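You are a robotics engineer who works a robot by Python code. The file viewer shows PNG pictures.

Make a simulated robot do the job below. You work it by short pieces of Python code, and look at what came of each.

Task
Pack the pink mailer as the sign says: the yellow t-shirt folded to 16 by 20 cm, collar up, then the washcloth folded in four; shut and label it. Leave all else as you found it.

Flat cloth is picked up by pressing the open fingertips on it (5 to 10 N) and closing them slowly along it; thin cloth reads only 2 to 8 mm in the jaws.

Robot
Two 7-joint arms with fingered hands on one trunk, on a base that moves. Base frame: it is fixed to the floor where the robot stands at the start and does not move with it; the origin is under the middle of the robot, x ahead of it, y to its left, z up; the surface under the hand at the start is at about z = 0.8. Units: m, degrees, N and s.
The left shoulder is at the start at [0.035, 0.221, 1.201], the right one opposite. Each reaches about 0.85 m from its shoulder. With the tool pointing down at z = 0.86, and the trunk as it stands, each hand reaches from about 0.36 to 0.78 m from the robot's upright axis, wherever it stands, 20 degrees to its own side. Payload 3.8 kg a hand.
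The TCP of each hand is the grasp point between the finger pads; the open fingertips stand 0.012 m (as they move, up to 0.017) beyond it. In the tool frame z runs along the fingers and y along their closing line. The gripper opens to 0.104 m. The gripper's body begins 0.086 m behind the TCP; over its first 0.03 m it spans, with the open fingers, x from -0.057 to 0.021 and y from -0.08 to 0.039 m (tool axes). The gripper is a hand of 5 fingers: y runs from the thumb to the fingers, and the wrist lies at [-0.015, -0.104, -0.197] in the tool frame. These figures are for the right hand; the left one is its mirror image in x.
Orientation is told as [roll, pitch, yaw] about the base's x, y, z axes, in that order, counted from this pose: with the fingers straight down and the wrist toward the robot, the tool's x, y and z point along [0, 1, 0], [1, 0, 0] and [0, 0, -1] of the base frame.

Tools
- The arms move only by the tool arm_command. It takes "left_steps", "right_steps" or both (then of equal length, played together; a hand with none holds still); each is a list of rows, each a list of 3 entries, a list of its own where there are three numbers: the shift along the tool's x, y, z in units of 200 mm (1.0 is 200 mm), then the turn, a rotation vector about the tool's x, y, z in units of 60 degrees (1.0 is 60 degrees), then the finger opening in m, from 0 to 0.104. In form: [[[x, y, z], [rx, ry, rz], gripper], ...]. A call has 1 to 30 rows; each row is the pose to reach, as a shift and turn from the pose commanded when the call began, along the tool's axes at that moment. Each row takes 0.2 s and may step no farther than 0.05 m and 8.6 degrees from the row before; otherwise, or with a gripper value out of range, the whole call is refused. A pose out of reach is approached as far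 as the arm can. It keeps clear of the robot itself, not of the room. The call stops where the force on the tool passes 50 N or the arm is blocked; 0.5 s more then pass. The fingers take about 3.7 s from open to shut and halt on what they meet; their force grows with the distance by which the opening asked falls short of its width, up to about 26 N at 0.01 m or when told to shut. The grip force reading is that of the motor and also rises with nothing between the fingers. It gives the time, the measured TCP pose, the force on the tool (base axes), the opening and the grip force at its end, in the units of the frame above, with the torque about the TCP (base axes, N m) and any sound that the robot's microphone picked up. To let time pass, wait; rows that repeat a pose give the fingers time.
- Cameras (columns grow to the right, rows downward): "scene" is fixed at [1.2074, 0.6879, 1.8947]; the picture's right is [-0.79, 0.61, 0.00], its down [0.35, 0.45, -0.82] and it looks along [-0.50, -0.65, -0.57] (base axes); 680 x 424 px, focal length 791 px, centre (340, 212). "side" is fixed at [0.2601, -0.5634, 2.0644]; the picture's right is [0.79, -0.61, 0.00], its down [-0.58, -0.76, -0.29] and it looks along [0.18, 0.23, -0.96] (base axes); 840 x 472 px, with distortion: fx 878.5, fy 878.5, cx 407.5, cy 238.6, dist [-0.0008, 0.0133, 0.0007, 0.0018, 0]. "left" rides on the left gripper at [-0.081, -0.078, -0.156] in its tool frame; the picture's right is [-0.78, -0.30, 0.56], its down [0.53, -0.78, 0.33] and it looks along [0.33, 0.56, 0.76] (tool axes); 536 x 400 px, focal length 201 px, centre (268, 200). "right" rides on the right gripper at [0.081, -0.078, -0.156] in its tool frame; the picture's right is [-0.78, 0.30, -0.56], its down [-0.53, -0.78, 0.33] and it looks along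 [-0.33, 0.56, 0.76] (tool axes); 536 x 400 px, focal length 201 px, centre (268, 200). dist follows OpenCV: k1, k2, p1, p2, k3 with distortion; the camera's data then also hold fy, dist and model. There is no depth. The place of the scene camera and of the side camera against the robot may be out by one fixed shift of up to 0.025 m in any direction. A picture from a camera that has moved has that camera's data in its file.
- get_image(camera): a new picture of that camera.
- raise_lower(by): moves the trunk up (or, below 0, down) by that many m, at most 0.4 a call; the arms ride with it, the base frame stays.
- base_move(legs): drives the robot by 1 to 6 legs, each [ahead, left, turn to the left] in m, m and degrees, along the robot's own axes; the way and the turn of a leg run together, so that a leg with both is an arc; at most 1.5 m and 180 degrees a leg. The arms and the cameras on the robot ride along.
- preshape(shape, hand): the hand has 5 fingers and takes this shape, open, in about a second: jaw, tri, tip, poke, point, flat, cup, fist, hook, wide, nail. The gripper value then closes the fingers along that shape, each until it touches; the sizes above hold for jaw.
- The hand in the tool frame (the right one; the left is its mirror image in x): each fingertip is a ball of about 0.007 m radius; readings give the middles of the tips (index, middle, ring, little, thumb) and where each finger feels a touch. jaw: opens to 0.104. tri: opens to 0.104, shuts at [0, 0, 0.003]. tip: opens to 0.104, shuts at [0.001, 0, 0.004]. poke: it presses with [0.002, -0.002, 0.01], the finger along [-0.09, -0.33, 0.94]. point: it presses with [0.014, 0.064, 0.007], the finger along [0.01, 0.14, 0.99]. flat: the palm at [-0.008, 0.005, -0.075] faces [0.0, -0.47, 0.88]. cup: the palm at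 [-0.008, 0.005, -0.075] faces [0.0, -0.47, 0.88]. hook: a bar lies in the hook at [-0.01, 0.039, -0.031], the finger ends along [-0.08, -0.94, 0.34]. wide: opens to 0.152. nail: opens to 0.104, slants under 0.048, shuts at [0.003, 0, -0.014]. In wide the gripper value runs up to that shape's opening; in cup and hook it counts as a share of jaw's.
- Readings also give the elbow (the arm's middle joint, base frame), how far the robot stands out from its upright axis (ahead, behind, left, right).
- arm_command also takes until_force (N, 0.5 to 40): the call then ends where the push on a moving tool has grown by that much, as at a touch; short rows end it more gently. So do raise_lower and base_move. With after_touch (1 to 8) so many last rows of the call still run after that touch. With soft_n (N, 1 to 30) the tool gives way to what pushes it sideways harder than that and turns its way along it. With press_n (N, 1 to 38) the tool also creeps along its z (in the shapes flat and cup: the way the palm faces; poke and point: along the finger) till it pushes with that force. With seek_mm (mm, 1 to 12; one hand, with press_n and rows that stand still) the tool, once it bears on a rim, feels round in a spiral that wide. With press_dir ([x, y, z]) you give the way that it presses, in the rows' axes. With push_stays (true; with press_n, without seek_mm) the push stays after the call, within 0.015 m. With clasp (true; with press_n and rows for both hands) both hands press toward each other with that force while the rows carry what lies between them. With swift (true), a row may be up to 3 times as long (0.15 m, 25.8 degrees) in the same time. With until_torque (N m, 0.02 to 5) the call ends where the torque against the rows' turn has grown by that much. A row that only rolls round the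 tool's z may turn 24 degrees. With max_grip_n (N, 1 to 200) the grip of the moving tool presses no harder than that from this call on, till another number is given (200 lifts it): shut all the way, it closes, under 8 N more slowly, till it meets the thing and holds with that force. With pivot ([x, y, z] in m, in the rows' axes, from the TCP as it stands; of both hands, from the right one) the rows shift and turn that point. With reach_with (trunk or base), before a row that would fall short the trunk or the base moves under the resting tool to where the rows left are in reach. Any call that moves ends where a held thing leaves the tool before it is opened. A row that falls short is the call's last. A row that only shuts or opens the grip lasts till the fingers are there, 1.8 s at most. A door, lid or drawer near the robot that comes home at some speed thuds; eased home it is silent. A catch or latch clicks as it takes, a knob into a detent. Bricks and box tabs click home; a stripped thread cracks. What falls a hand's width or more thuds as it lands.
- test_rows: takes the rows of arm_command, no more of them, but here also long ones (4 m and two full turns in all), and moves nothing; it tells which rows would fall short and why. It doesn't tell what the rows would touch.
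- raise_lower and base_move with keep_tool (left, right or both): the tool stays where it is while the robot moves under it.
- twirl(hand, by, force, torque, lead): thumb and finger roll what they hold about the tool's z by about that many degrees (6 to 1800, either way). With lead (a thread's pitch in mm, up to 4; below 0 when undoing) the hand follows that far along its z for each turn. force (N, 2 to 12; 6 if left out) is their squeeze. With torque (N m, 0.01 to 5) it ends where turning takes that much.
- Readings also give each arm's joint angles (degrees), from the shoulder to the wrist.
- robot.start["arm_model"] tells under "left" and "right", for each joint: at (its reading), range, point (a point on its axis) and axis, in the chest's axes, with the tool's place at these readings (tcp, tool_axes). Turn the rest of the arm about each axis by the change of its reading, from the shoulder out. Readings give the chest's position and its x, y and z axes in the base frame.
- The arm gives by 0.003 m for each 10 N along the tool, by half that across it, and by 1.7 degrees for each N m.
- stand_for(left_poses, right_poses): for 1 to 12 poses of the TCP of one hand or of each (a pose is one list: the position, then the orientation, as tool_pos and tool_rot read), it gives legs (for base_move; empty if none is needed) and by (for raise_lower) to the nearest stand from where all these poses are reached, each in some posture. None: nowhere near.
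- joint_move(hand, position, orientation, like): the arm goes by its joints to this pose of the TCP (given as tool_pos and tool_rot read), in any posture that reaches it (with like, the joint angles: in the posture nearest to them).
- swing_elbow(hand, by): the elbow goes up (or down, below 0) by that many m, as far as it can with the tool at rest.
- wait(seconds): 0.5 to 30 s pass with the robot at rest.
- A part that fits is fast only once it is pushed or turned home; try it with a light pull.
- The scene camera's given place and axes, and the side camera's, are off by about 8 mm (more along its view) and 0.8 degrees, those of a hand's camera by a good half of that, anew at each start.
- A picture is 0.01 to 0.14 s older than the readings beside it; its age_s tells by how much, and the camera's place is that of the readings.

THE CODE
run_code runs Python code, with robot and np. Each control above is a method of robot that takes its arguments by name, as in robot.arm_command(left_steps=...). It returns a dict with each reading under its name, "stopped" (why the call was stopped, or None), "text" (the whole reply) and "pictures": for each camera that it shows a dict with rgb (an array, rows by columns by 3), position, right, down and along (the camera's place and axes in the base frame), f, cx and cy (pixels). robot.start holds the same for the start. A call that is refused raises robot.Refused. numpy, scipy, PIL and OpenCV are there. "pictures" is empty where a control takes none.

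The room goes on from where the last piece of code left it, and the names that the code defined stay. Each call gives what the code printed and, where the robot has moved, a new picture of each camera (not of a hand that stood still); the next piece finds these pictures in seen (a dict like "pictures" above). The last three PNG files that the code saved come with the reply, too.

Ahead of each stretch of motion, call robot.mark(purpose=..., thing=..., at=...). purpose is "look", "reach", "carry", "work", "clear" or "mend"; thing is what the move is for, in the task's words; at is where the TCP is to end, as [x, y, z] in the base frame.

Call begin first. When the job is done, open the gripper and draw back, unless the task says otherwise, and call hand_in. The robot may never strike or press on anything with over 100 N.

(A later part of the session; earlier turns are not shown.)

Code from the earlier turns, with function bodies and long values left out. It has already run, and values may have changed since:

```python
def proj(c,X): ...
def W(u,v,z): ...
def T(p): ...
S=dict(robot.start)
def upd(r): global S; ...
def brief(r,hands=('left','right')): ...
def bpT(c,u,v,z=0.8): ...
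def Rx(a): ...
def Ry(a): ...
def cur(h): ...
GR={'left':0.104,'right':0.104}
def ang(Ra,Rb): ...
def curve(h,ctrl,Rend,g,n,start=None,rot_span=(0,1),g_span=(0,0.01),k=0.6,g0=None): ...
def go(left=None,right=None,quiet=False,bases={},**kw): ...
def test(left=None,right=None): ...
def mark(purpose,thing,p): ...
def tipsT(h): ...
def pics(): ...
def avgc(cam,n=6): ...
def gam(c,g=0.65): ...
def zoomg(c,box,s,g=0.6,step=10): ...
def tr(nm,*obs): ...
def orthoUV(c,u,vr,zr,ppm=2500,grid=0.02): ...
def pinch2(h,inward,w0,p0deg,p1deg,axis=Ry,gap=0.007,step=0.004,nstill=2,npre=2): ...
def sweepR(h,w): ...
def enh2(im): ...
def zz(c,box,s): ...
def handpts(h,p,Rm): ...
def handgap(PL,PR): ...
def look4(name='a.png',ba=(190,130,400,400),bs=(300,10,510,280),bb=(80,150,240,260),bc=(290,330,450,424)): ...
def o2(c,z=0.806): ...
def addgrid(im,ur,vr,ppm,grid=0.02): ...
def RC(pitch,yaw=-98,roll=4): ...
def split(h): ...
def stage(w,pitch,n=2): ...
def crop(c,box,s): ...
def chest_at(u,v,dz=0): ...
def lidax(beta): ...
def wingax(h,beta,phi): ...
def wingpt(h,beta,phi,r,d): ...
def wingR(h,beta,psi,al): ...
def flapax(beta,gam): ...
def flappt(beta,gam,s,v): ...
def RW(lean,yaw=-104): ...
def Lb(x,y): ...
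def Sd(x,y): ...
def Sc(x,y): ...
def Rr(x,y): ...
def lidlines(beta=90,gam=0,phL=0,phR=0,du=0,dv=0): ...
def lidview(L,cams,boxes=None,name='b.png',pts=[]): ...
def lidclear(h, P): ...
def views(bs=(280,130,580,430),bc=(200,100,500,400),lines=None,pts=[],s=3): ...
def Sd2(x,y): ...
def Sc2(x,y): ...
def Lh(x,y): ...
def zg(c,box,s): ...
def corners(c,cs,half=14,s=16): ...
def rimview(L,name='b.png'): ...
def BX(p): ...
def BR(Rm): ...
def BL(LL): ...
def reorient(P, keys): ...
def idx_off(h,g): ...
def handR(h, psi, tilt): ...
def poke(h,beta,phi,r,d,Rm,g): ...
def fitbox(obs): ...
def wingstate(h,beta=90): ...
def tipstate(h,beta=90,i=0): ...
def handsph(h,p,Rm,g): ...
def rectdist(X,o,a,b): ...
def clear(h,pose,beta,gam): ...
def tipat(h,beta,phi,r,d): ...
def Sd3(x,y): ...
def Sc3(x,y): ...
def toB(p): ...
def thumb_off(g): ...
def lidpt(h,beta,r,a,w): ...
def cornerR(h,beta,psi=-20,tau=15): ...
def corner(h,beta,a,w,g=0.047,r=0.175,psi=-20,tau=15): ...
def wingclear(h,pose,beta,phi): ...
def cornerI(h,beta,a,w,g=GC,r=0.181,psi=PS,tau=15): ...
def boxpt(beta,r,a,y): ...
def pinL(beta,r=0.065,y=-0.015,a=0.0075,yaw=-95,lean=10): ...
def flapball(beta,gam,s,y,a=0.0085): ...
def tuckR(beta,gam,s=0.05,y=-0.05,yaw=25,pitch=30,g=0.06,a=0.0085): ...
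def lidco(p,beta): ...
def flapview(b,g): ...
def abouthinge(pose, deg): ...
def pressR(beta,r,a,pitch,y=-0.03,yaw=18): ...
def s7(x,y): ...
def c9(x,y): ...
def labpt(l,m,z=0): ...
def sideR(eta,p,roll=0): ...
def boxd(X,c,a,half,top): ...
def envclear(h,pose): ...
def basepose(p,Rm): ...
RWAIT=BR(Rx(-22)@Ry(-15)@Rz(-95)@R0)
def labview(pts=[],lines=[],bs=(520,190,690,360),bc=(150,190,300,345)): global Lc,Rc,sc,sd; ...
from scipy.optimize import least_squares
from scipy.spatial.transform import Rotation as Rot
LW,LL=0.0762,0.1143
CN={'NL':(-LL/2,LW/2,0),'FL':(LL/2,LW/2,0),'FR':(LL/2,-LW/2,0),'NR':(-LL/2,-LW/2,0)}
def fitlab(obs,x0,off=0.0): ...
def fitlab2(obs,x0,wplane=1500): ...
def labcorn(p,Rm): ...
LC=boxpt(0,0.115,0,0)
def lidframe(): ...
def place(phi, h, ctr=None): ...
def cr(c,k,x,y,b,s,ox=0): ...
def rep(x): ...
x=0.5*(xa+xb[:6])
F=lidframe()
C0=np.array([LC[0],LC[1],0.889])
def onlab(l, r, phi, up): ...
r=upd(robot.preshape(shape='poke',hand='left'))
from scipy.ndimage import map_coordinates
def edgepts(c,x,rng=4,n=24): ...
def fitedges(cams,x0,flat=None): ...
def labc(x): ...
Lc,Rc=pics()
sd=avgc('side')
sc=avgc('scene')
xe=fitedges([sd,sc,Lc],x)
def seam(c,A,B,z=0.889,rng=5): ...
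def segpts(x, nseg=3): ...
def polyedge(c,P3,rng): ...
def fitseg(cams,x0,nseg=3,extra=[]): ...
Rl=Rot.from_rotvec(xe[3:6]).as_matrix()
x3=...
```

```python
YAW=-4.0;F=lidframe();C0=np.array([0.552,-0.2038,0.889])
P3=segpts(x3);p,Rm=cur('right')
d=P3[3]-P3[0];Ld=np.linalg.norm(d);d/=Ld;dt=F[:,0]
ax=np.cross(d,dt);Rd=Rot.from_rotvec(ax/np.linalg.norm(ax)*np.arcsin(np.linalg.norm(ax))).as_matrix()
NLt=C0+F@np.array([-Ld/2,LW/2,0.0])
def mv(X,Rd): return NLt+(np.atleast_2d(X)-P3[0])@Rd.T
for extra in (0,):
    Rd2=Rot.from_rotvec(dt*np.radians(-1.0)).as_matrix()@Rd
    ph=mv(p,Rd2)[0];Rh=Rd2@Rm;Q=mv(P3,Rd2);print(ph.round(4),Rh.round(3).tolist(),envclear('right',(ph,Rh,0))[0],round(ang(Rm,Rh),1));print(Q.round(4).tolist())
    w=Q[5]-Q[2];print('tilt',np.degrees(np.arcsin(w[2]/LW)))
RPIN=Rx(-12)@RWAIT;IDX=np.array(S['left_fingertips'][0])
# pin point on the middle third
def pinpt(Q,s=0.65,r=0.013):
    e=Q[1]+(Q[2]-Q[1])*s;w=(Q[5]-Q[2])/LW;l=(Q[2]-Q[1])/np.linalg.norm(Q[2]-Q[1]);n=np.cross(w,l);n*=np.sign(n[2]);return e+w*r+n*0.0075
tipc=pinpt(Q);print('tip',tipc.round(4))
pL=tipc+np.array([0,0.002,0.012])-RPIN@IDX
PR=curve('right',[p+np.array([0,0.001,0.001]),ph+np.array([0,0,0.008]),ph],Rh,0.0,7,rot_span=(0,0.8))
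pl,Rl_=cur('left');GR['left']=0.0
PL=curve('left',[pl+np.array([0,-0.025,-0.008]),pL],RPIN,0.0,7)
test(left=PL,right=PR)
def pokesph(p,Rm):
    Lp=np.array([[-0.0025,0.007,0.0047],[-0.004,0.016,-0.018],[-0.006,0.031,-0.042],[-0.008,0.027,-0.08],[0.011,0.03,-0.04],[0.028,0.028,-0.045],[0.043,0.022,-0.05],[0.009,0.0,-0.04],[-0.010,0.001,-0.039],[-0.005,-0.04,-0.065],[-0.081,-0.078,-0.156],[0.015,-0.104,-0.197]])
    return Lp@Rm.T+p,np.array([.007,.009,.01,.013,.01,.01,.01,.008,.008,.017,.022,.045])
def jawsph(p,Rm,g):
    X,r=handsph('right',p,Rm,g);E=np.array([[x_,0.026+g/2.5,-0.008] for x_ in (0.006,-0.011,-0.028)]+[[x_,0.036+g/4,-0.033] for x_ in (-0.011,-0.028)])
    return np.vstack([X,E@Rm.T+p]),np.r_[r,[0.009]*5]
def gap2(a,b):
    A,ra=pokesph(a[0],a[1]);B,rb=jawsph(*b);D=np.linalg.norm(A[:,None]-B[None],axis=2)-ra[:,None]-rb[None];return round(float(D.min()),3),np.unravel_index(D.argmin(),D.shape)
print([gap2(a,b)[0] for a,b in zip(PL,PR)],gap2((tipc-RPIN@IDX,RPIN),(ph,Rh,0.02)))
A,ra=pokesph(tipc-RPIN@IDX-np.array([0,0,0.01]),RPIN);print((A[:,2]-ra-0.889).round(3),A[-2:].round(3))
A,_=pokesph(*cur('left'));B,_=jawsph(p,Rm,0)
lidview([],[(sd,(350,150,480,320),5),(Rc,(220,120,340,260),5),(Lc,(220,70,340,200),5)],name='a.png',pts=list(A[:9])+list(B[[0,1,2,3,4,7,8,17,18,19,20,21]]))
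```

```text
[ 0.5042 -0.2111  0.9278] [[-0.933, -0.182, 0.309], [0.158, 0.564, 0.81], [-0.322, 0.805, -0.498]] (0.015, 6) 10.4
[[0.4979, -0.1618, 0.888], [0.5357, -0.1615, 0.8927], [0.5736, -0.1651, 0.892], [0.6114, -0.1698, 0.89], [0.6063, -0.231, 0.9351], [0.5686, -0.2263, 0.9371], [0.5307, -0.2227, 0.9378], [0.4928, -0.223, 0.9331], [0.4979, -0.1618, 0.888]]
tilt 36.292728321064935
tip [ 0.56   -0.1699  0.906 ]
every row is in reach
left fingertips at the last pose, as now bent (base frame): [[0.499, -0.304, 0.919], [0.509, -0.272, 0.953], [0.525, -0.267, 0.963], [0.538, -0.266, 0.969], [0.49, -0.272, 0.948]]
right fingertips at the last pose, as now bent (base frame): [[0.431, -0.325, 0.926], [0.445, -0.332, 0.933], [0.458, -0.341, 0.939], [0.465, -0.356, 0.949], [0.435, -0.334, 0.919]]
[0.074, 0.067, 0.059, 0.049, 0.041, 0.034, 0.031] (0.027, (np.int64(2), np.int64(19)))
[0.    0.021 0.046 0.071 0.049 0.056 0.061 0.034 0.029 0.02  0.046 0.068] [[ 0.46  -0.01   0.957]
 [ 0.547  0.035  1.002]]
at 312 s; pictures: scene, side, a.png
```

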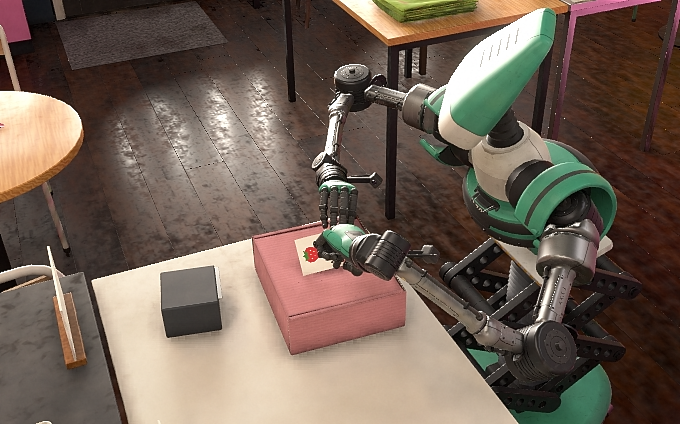

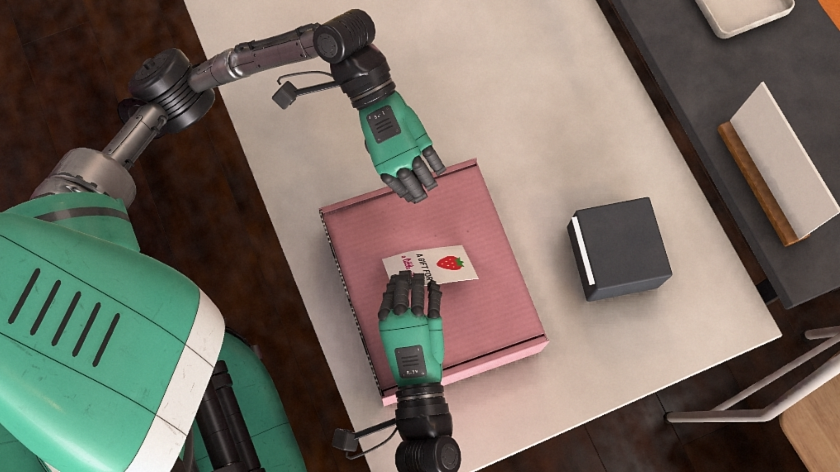

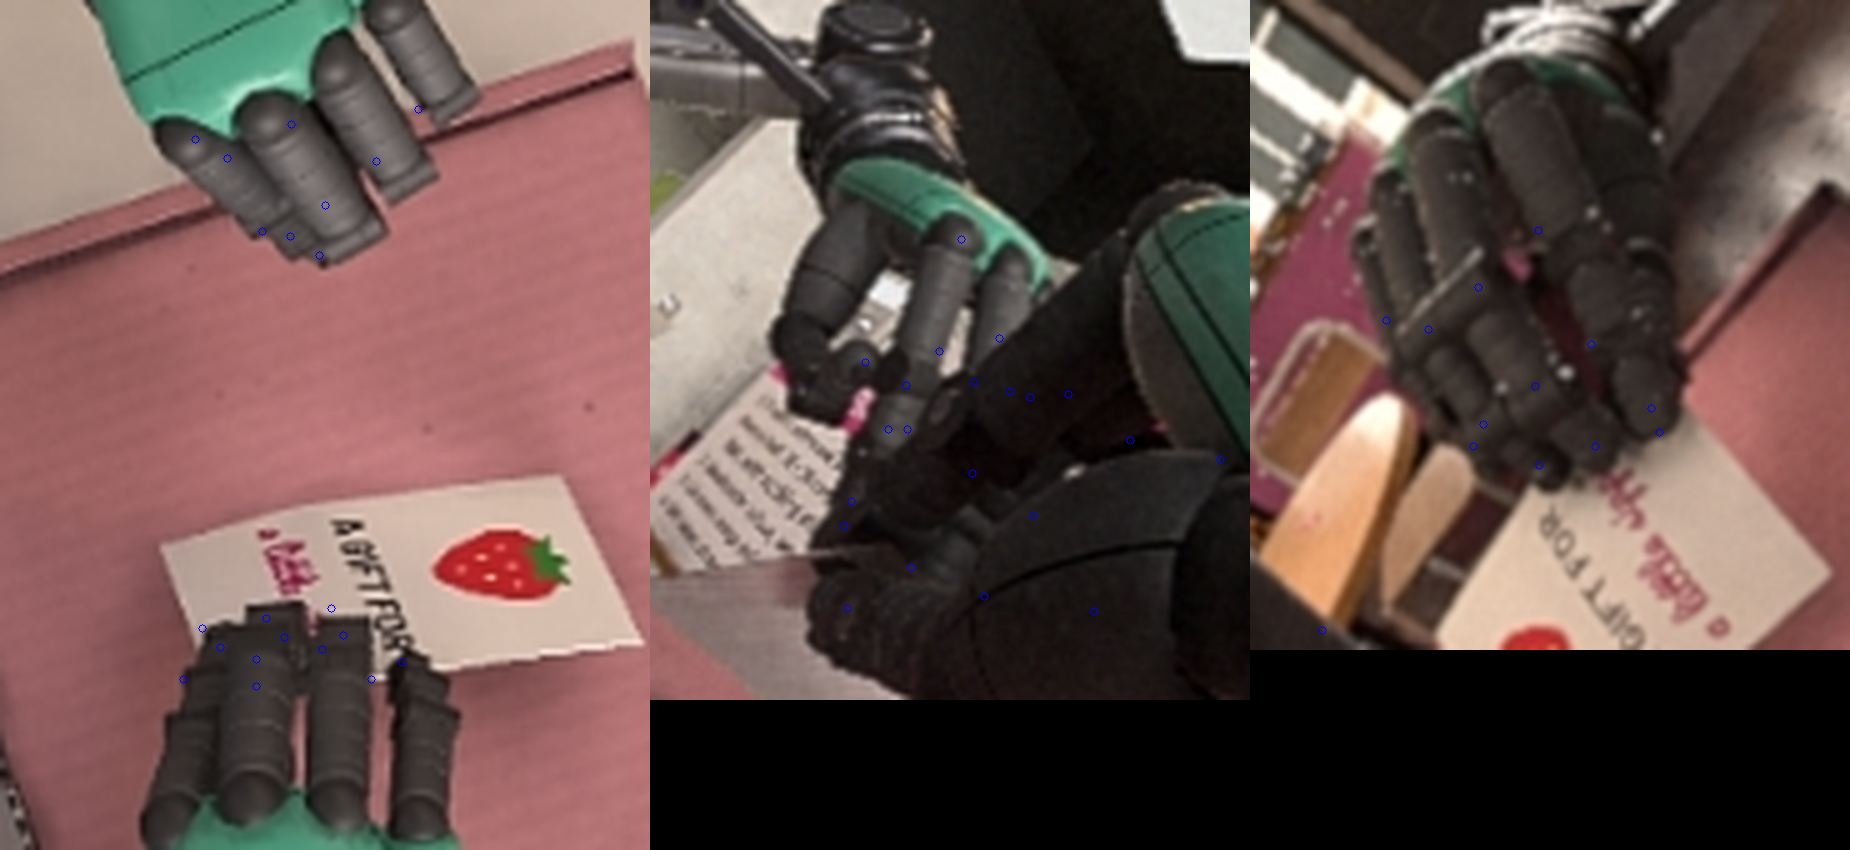

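```python
mark('carry','gift label',ph)
r=go(left=PL,right=PR)
Lc,Rc=pics();sd=avgc('side');sc=avgc('scene')
Rn=Rd2@Rot.from_rotvec(x3[3:6]).as_matrix()
x3b=fitseg([sd,sc,Lc],np.r_[mv(x3[:3],Rd2)[0],Rot.from_matrix(Rn).as_rotvec(),x3[6:]],3)
print(tipsT('left')[0].round(4),tipsT('right').round(4).tolist())
for yy in (0.127,-0.127): print(seam(sd,boxpt(0,0,0,yy),boxpt(0,0.23,0,yy)))
lidview([segpts(x3b)],[(sd,(350,190,500,310),5),(Lc,(220,120,380,300),4),(Rc,(195,190,345,330),4)],name='a.png',pts=[tipsT('left')[0]])
```

```text
t 313.5 stopped: None
  left uvz [ 0.5621 -0.16    0.9187] rpyT [  18.9  -32.6 -100.1] F [-0.  -0.3  0.3] w 0.0 gf 0.0 q [63.9, 40.4, -25.1, 104.3, 110.0, -70.5, -58.7]
  right uvz [ 0.504  -0.2116  0.9276] rpyT [-32.8 -53.8 107.5] F [-0.1  0.7 -0.3] w 0.0 gf 6.1 q [117.8, 62.3, -108.5, 121.5, 32.4, 28.0, 35.2]
  | right_touch: [[0.007, -0.0025, 0.0042], [-0.0101, -0.0036, 0.0033], [-0.0267, -0.0032, -0.0004], -, [0.0005, -0.003, 0.0026]]
  | left joints allow a turn about the tool's z of: [140.0, -200.0]
  | right joints allow a turn about the tool's z of: [20.0, -240.0]
n [104, 53, 80] rms 0.24 bends [11.8  0.9] left edge yaw -2.4
[[0.4972, -0.1643, 0.8879], [0.5349, -0.1626, 0.8933], [0.5729, -0.1656, 0.8925], [0.6108, -0.169, 0.8913], [0.6069, -0.2299, 0.9368], [0.569, -0.2266, 0.9381], [0.531, -0.2236, 0.9389], [0.4934, -0.2252, 0.9334]]
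[ 0.5609 -0.1625  0.9161] [[0.498, -0.2064, 0.9252], [0.5146, -0.2092, 0.9331], [0.5285, -0.2142, 0.9382], [0.5403, -0.2274, 0.9494], [0.5067, -0.2143, 0.9184]]
(24, np.float64(-3.82), np.float64(-0.074))
(34, np.float64(-4.15), np.float64(-0.3335))
at 313 s; pictures: scene, right, left, side, a.png
```

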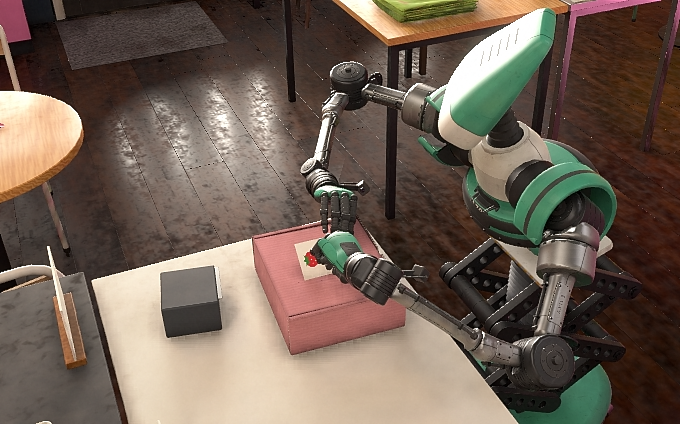

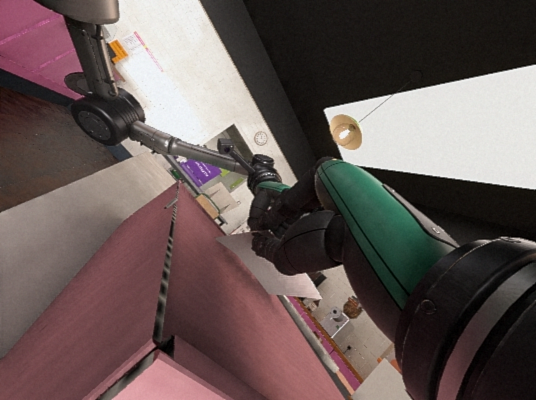

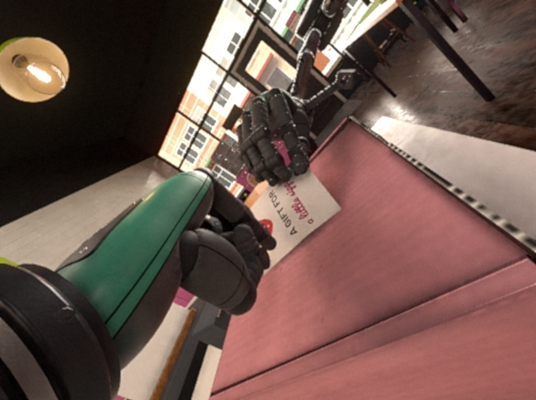

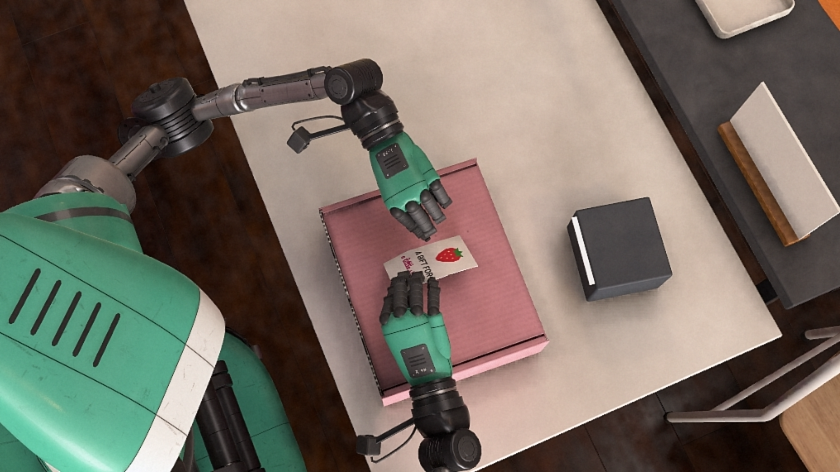

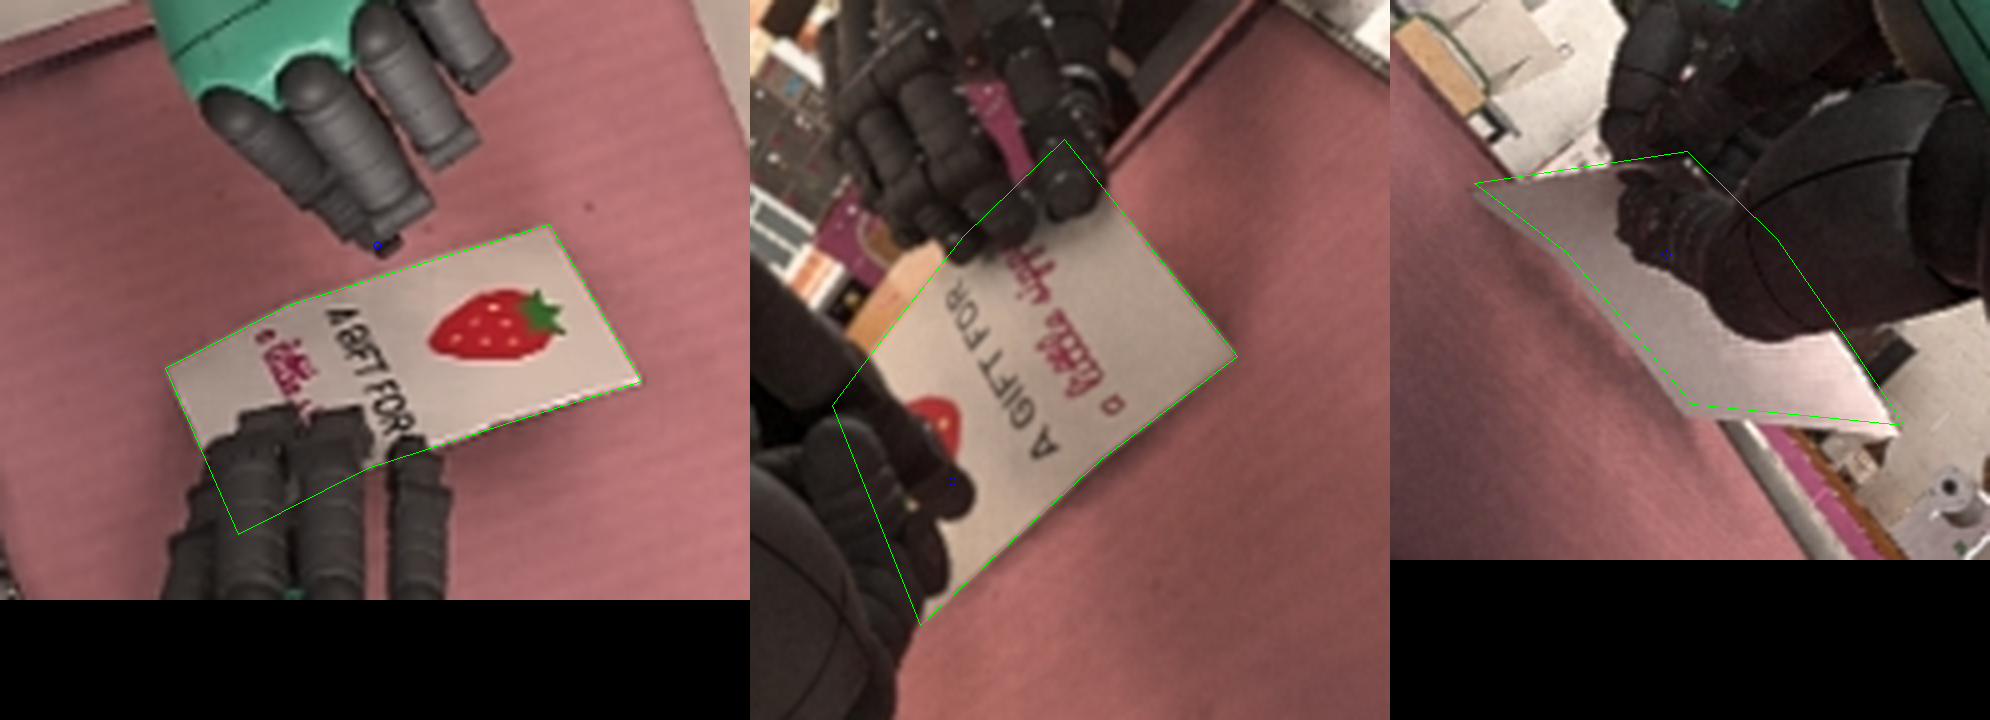

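```python
Q=segpts(x3b);tipc=pinpt(Q,0.6,0.016);print(tipc.round(4))
pl,Rl_=cur('left')
pP=tipc+np.array([0,0,0.003])-RPIN@IDX
PL=[(pl+(pP-pl)*np.array([s,s,s*s]),RPIN,0.0) for s in (0.55,0.9,1.0)]+[(pP,RPIN,0.0)]*4
mark('work','gift label',tipc-RPIN@IDX-np.array([0,0,0.003]))
r=go(left=PL,press_n=3,press_dir=[float(a) for a in Rl_.T@np.array([0,0,-1.0])],push_stays=True)
def look(x0,bs=(350,190,500,310)):
    global Lc,Rc,sd,sc
    Lc,Rc=pics();sd=avgc('side');sc=avgc('scene')
    x=fitseg([sd,sc,Lc],x0,3)
    print('left tip',tipsT('left')[0].round(4),'right thumb',tipsT('right')[4].round(4))
    for yy in (0.127,-0.127): print(seam(sd,boxpt(0,0,0,yy),boxpt(0,0.23,0,yy)))
    lidview([segpts(x)],[(sd,bs,5),(Lc,(220,120,380,300),4),(Rc,(195,190,345,330),4)],name='a.png',pts=[tipsT('left')[0]])
    return x
x3c=look(x3b)
```

```text
[ 0.5574 -0.1727  0.9084]
t 315.1 stopped: None
  left uvz [ 0.5599 -0.1639  0.9052] rpyT [  18.9  -32.6 -100.1] F [ 0.  -0.4  0.4] w 0.0 gf 0.0 q [61.9, 40.4, -25.3, 105.1, 109.3, -69.4, -59.7]
  right uvz [ 0.504  -0.2117  0.9277] rpyT [-32.8 -53.8 107.4] F [0.  0.6 0.1] w 0.0 gf 6.0 q [117.8, 62.3, -108.5, 121.5, 32.4, 28.0, 35.2]
  | right_touch: [[0.0073, -0.0016, 0.0048], [-0.011, -0.0032, 0.0022], [-0.0267, -0.0028, 0.0005], -, [-0.0002, -0.0029, 0.0028]]
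  | left joints allow a turn about the tool's z of: [140.0, -190.0]
n [96, 55, 55] rms 0.21 bends [10.   2.2] left edge yaw -2.7
[[0.4968, -0.164, 0.8879], [0.5345, -0.1629, 0.8931], [0.5725, -0.1657, 0.8929], [0.6104, -0.1694, 0.8916], [0.6061, -0.2305, 0.9368], [0.5682, -0.2269, 0.9382], [0.5302, -0.224, 0.9383], [0.4925, -0.2252, 0.9332]]
left tip [ 0.5588 -0.1664  0.9026] right thumb [ 0.5067 -0.2144  0.9185]
(21, np.float64(-3.79), np.float64(-0.0741))
(34, np.float64(-4.16), np.float64(-0.3335))
at 315 s; pictures: scene, left, side, a.png
```

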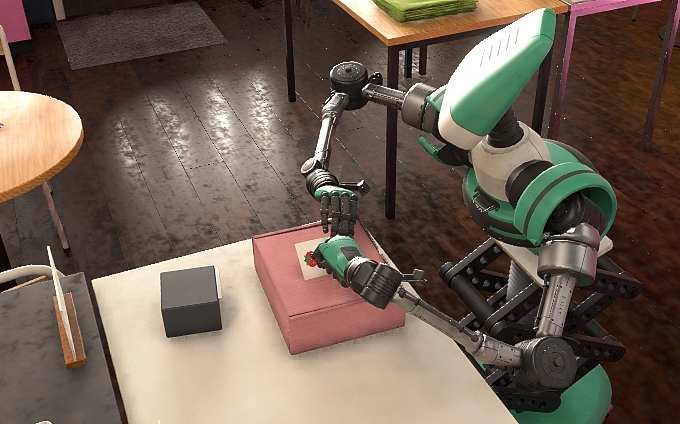

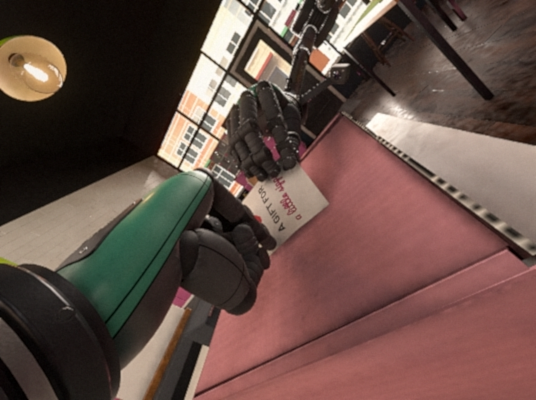

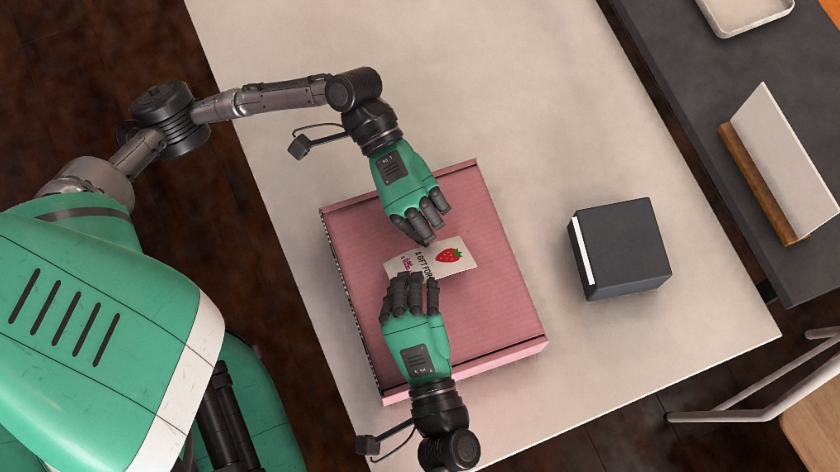

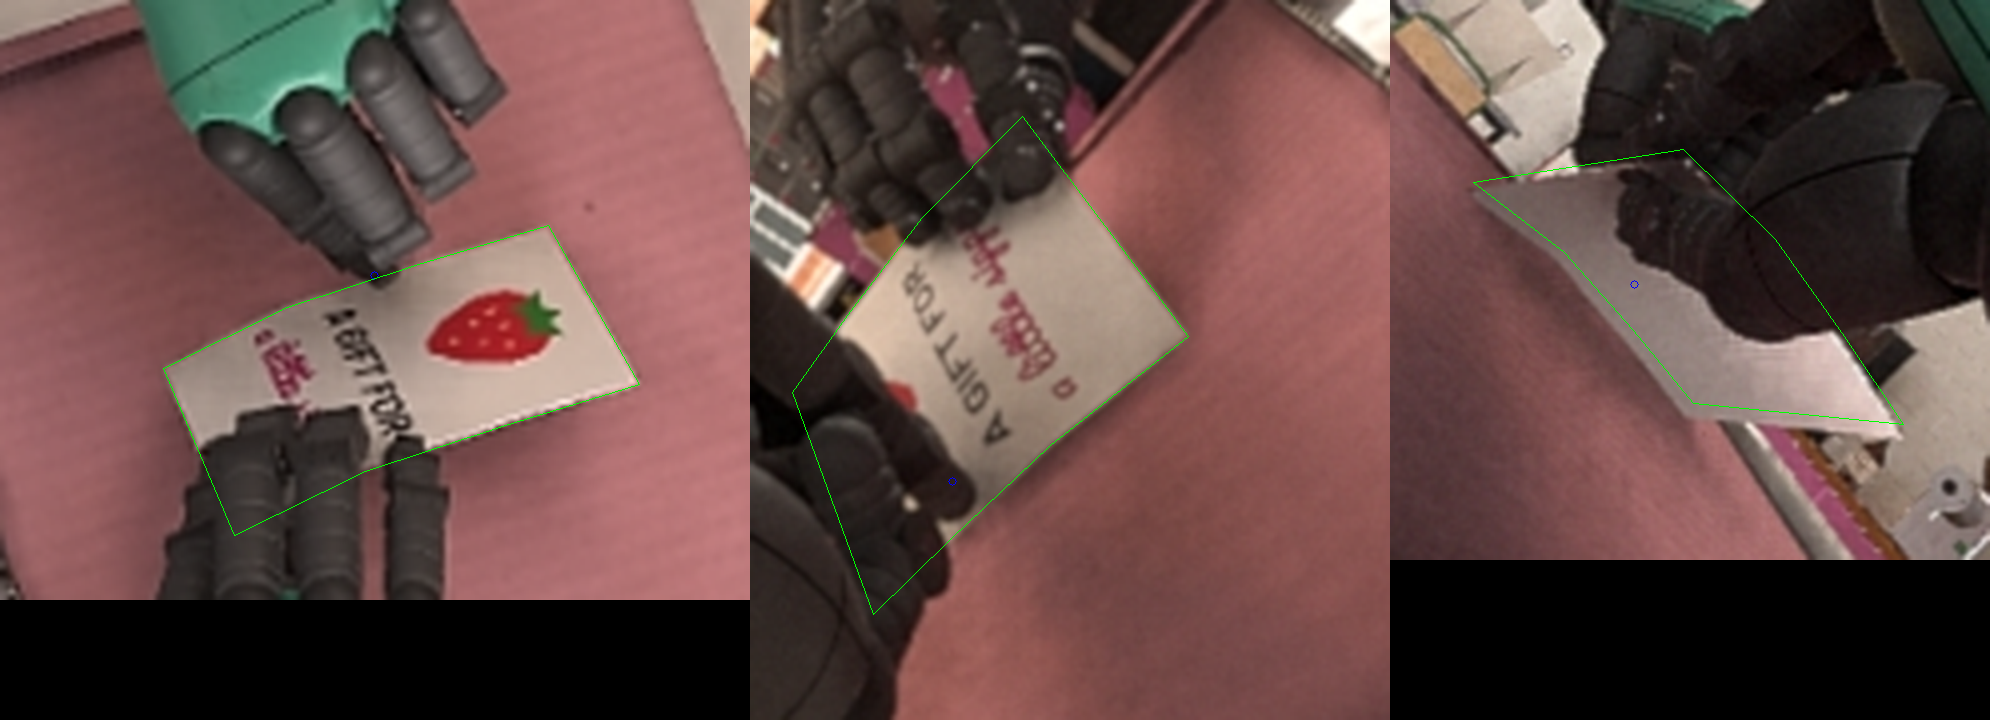

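```python
print(r['text'])
g=robot.get_image(camera='left');print({k:v for k,v in g.items() if k!='pictures'})
pl,Rl_=cur('left')
for dv in (-0.006,-0.02,-0.045):
    print(dv);test(left=[(pl+np.array([0,dv,0.002]),Rl_,0.0)])
```

```text
time: 315.1
left_tool_pos: [0.5005, -0.2997, 0.9052]
left_tool_rot: [18.9, -32.6, -114.7]
left_ft_force: [-0.1, -0.4, 0.4]
left_mean force: [0.03, -0.42, 0.4]
left_still pressing with: 3
left_moment: [0.09, -0.01, -0.01]
left_gripper_width: 0.0
left_finger_force: 0.0
left_shape: poke
left_fingertips: [[-0.0018, 0.0009, 0.0032], [0.0087, -0.0039, -0.0469], [0.0252, -0.0075, -0.0554], [0.0368, -0.008, -0.0622], [-0.0055, -0.0022, -0.0415]]
left_joint angles: [61.9, 40.4, -25.3, 105.1, 109.3, -69.4, -59.7]
left_elbow: [0.3311, 0.0941, 0.8461]
right_tool_pos: [0.4344, -0.3319, 0.9277]
right_tool_rot: [-32.8, -53.8, 92.8]
right_ft_force: [0.2, 0.6, 0.1]
right_mean force: [0.18, 0.54, 0.01]
right_moment: [0.0, -0.05, -0.02]
right_gripper_width: 0.0
right_finger_force: 6.0
right_shape: jaw
right_fingertips: [[0.0073, 0.0026, 0.0039], [-0.0104, 0.003, 0.0026], [-0.0267, 0.0027, 0.0003], [-0.0434, 0.0022, -0.0123], [0.0, -0.0094, 0.0032]]
right_touch: [[0.0073, -0.0016, 0.0048], [-0.011, -0.0032, 0.0022], [-0.0267, -0.0028, 0.0005], -, [-0.0002, -0.0029, 0.0028]]
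right_joint angles: [117.8, 62.3, -108.5, 121.5, 32.4, 28.0, 35.2]
right_elbow: [0.1001, -0.7419, 1.012]
left joints allow a turn about the tool's z of: [140.0, -190.0]
trunk travel left (down, up): [-0.097, 0.359]
robot x, y, heading: [-0.0357, -0.2304, -14.5]
stands out: [0.59, 0.37, 0.48, 0.54]
chest position: [0.0247, -0.2403, 1.0107]
chest axes: [[0.9144, -0.2354, -0.3294], [0.2494, 0.9684, 0.0], [0.319, -0.0821, 0.9442]]
{'stopped': None, 'text': 'taken', 'taken': ''}
-0.006
every row is in reach
left fingertips at the last pose, as now bent (base frame): [[0.496, -0.308, 0.905], [0.504, -0.277, 0.945], [0.519, -0.274, 0.954], [0.53, -0.272, 0.963], [0.49, -0.278, 0.937]]
-0.02
every row is in reach
left fingertips at the last pose, as now bent (base frame): [[0.493, -0.322, 0.905], [0.5, -0.291, 0.945], [0.516, -0.287, 0.954], [0.527, -0.285, 0.963], [0.487, -0.291, 0.937]]
-0.045
every row is in reach
left fingertips at the last pose, as now bent (base frame): [[0.486, -0.346, 0.905], [0.494, -0.315, 0.945], [0.509, -0.311, 0.954], [0.52, -0.309, 0.963], [0.48, -0.315, 0.937]]
at 315 s; pictures: scene, side
```

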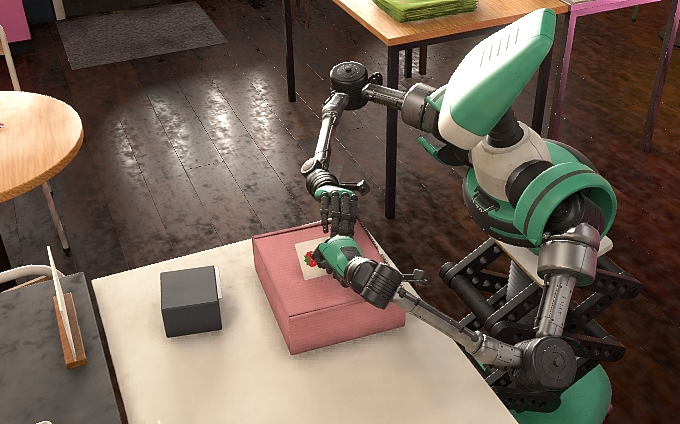

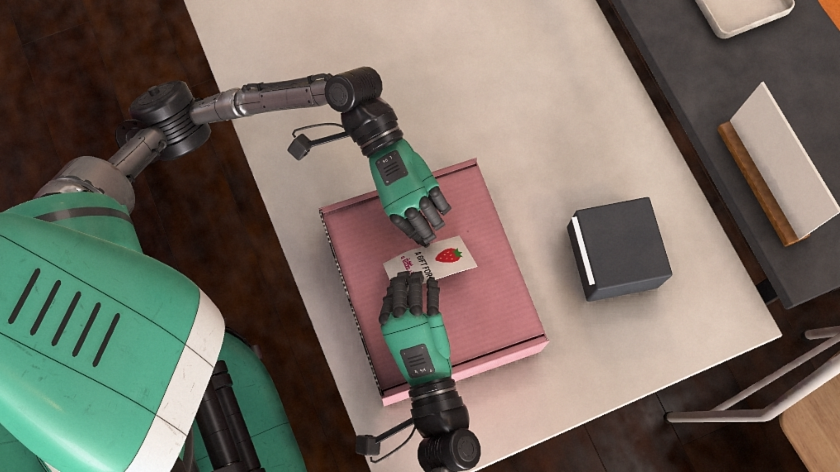

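```python
IDX=np.array(S['left_fingertips'][0]);pl,Rl_=cur('left')
PL=[(pl+np.array([-0.0005,-0.004,0.006]),Rl_,0.0),(pl+np.array([-0.001,-0.0085,0.009]),Rl_,0.0)];PL+=[PL[-1]]*8
mark('work','gift label',pl+np.array([-0.001,-0.0085,0.001]))
r=go(left=PL,press_n=3,press_dir=[float(a) for a in Rl_.T@np.array([0,0,-1.0])],push_stays=True)
print(S.get('left_mean force'),S['left_fingertips'][0],T(S['left_elbow']))
x3c=look(x3c)
```

```text
t 317.5 stopped: None
  left uvz [ 0.5586 -0.173   0.9024] rpyT [  18.9  -32.6 -100.1] F [ 0.2 -0.5  0.6] w 0.0 gf 0.1 q [61.8, 39.6, -26.1, 105.6, 108.2, -68.6, -59.1]
  right uvz [ 0.5039 -0.2117  0.9277] rpyT [-32.7 -53.8 107.4] F [-0.   0.5  0.1] w 0.0 gf 6.3 q [117.8, 62.3, -108.5, 121.5, 32.4, 28.0, 35.2]
  | right_touch: [[0.0071, -0.0016, 0.0042], [-0.0105, -0.0029, 0.0021], [-0.0269, -0.003, 0.0005], -, [0.0001, -0.0031, 0.0024]]
  | left joints allow a turn about the tool's z of: [140.0, -190.0]
[0.0, -0.35, 0.2] [-0.0018, 0.0009, 0.0032] [0.2982 0.1718 0.8438]
n [57, 46, 46] rms 0.77 bends [-6.4  9.5] left edge yaw 0.1
[[0.4958, -0.1664, 0.8884], [0.5338, -0.1668, 0.891], [0.5713, -0.1646, 0.897], [0.6094, -0.1662, 0.898], [0.6056, -0.2274, 0.9433], [0.5676, -0.2258, 0.9423], [0.53, -0.228, 0.9362], [0.492, -0.2276, 0.9336]]
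left tip [ 0.5575 -0.1755  0.8998] right thumb [ 0.5063 -0.2137  0.9192]
(21, np.float64(-3.82), np.float64(-0.0741))
(34, np.float64(-4.16), np.float64(-0.3335))
at 318 s; pictures: scene, left, side, a.png
```

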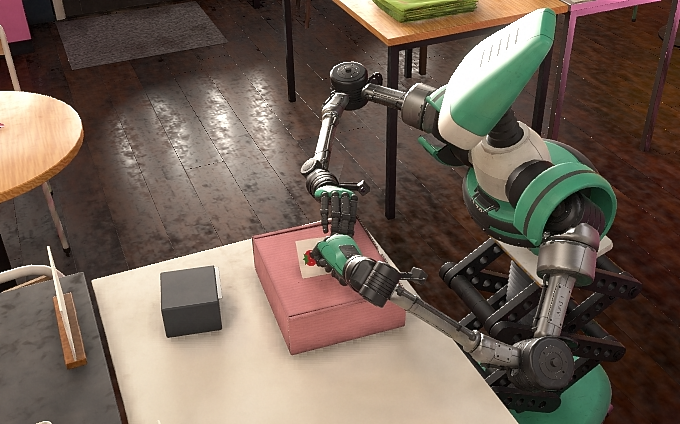

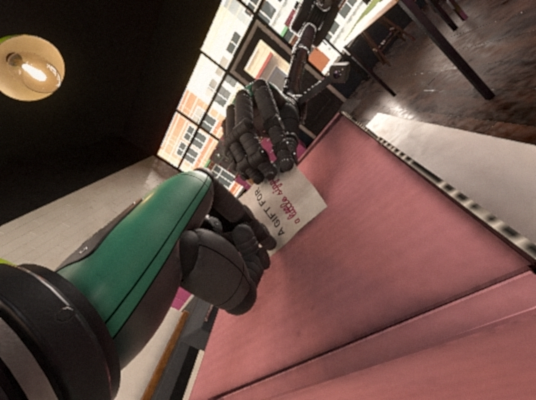

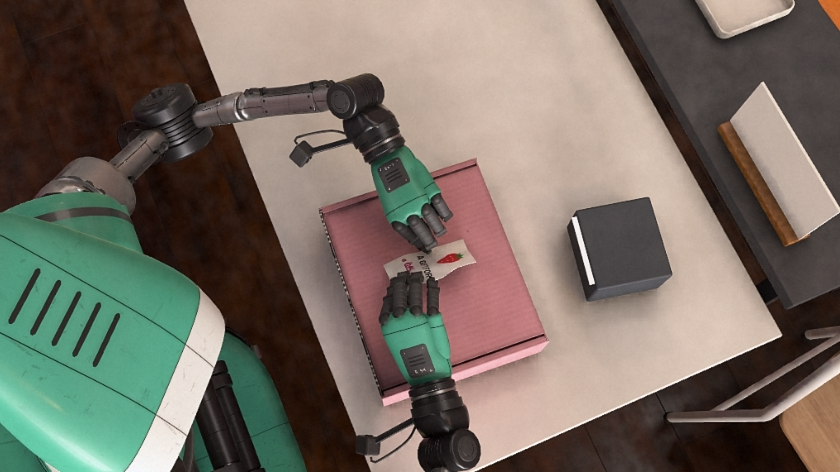

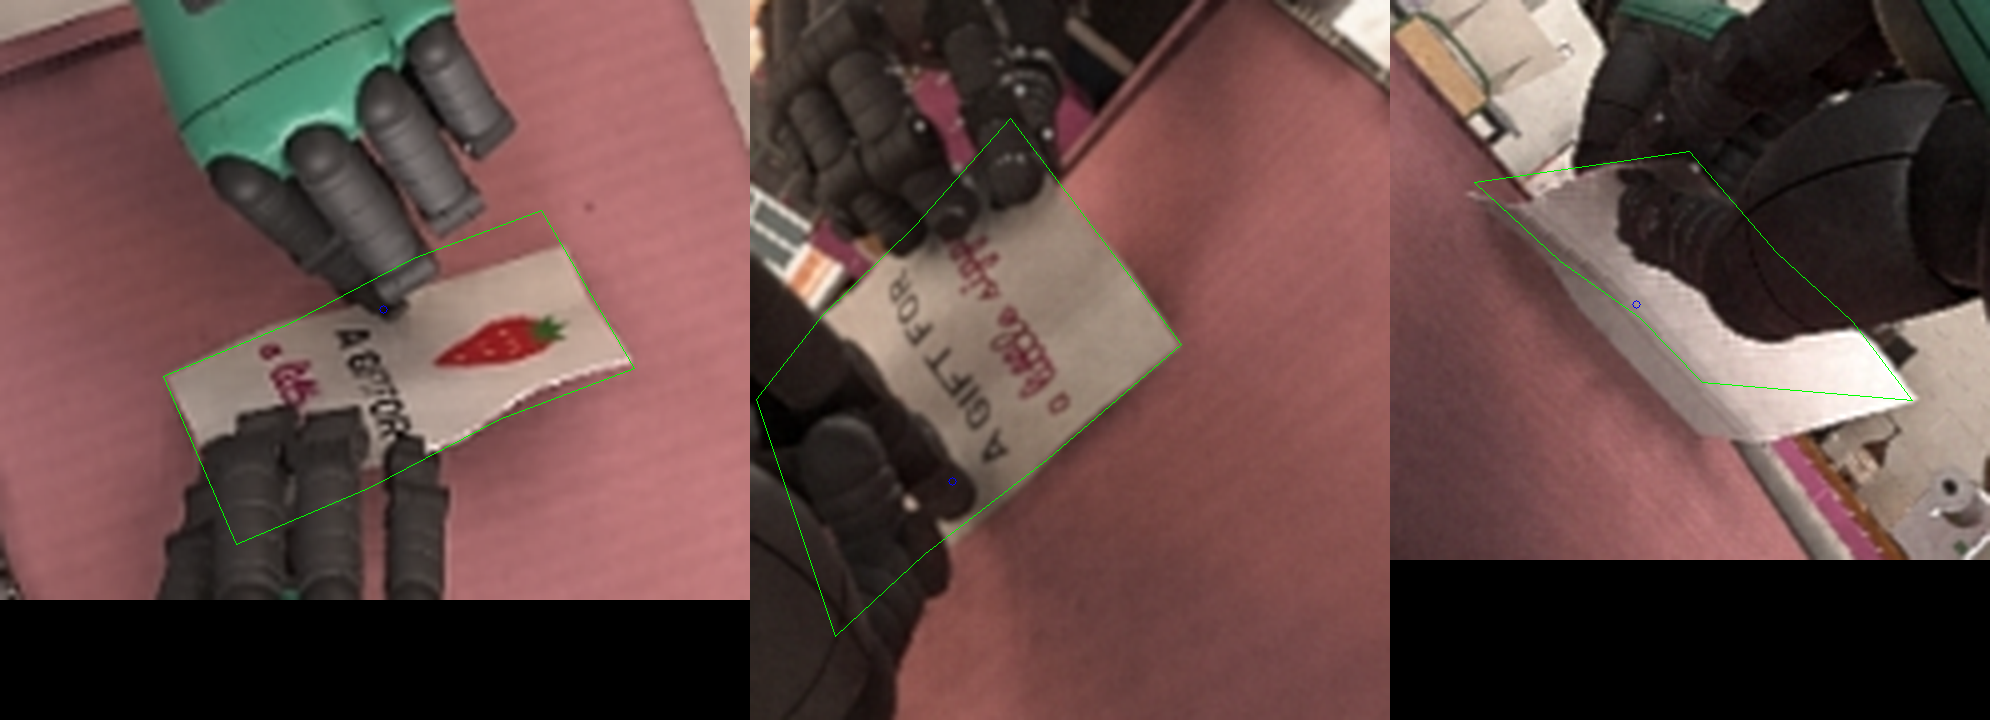

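```python
lidview([],[(sd,(370,220,490,300),8),(sc,(285,225,355,295),9)],name='a.png')
lidview([],[(Lc,(240,145,350,265),8),(Rc,(205,215,335,310),8)],name='b.png')
NLp=tr('NL',(sd,383,265.4),(Lc,220+(1181-750)/4,120+345/4))
for z in (0.889,0.892):
    a,b=bpT(sd,383,265.4,z),bpT(sd,462.6,239.4,z);print(a.round(4),b.round(4),np.degrees(np.arctan2(b[1]-a[1],b[0]-a[0])).round(1),np.linalg.norm(b-a).round(4))
```

```text
NL [ 0.4961 -0.1667  0.8881] [0.0001, 0.0001]
[ 0.4962 -0.1669  0.889 ] [ 0.6122 -0.176   0.889 ] -4.5 0.1163
[ 0.4959 -0.1677  0.892 ] [ 0.6116 -0.1768  0.892 ] -4.5 0.116
at 318 s; pictures: a.png, b.png
```

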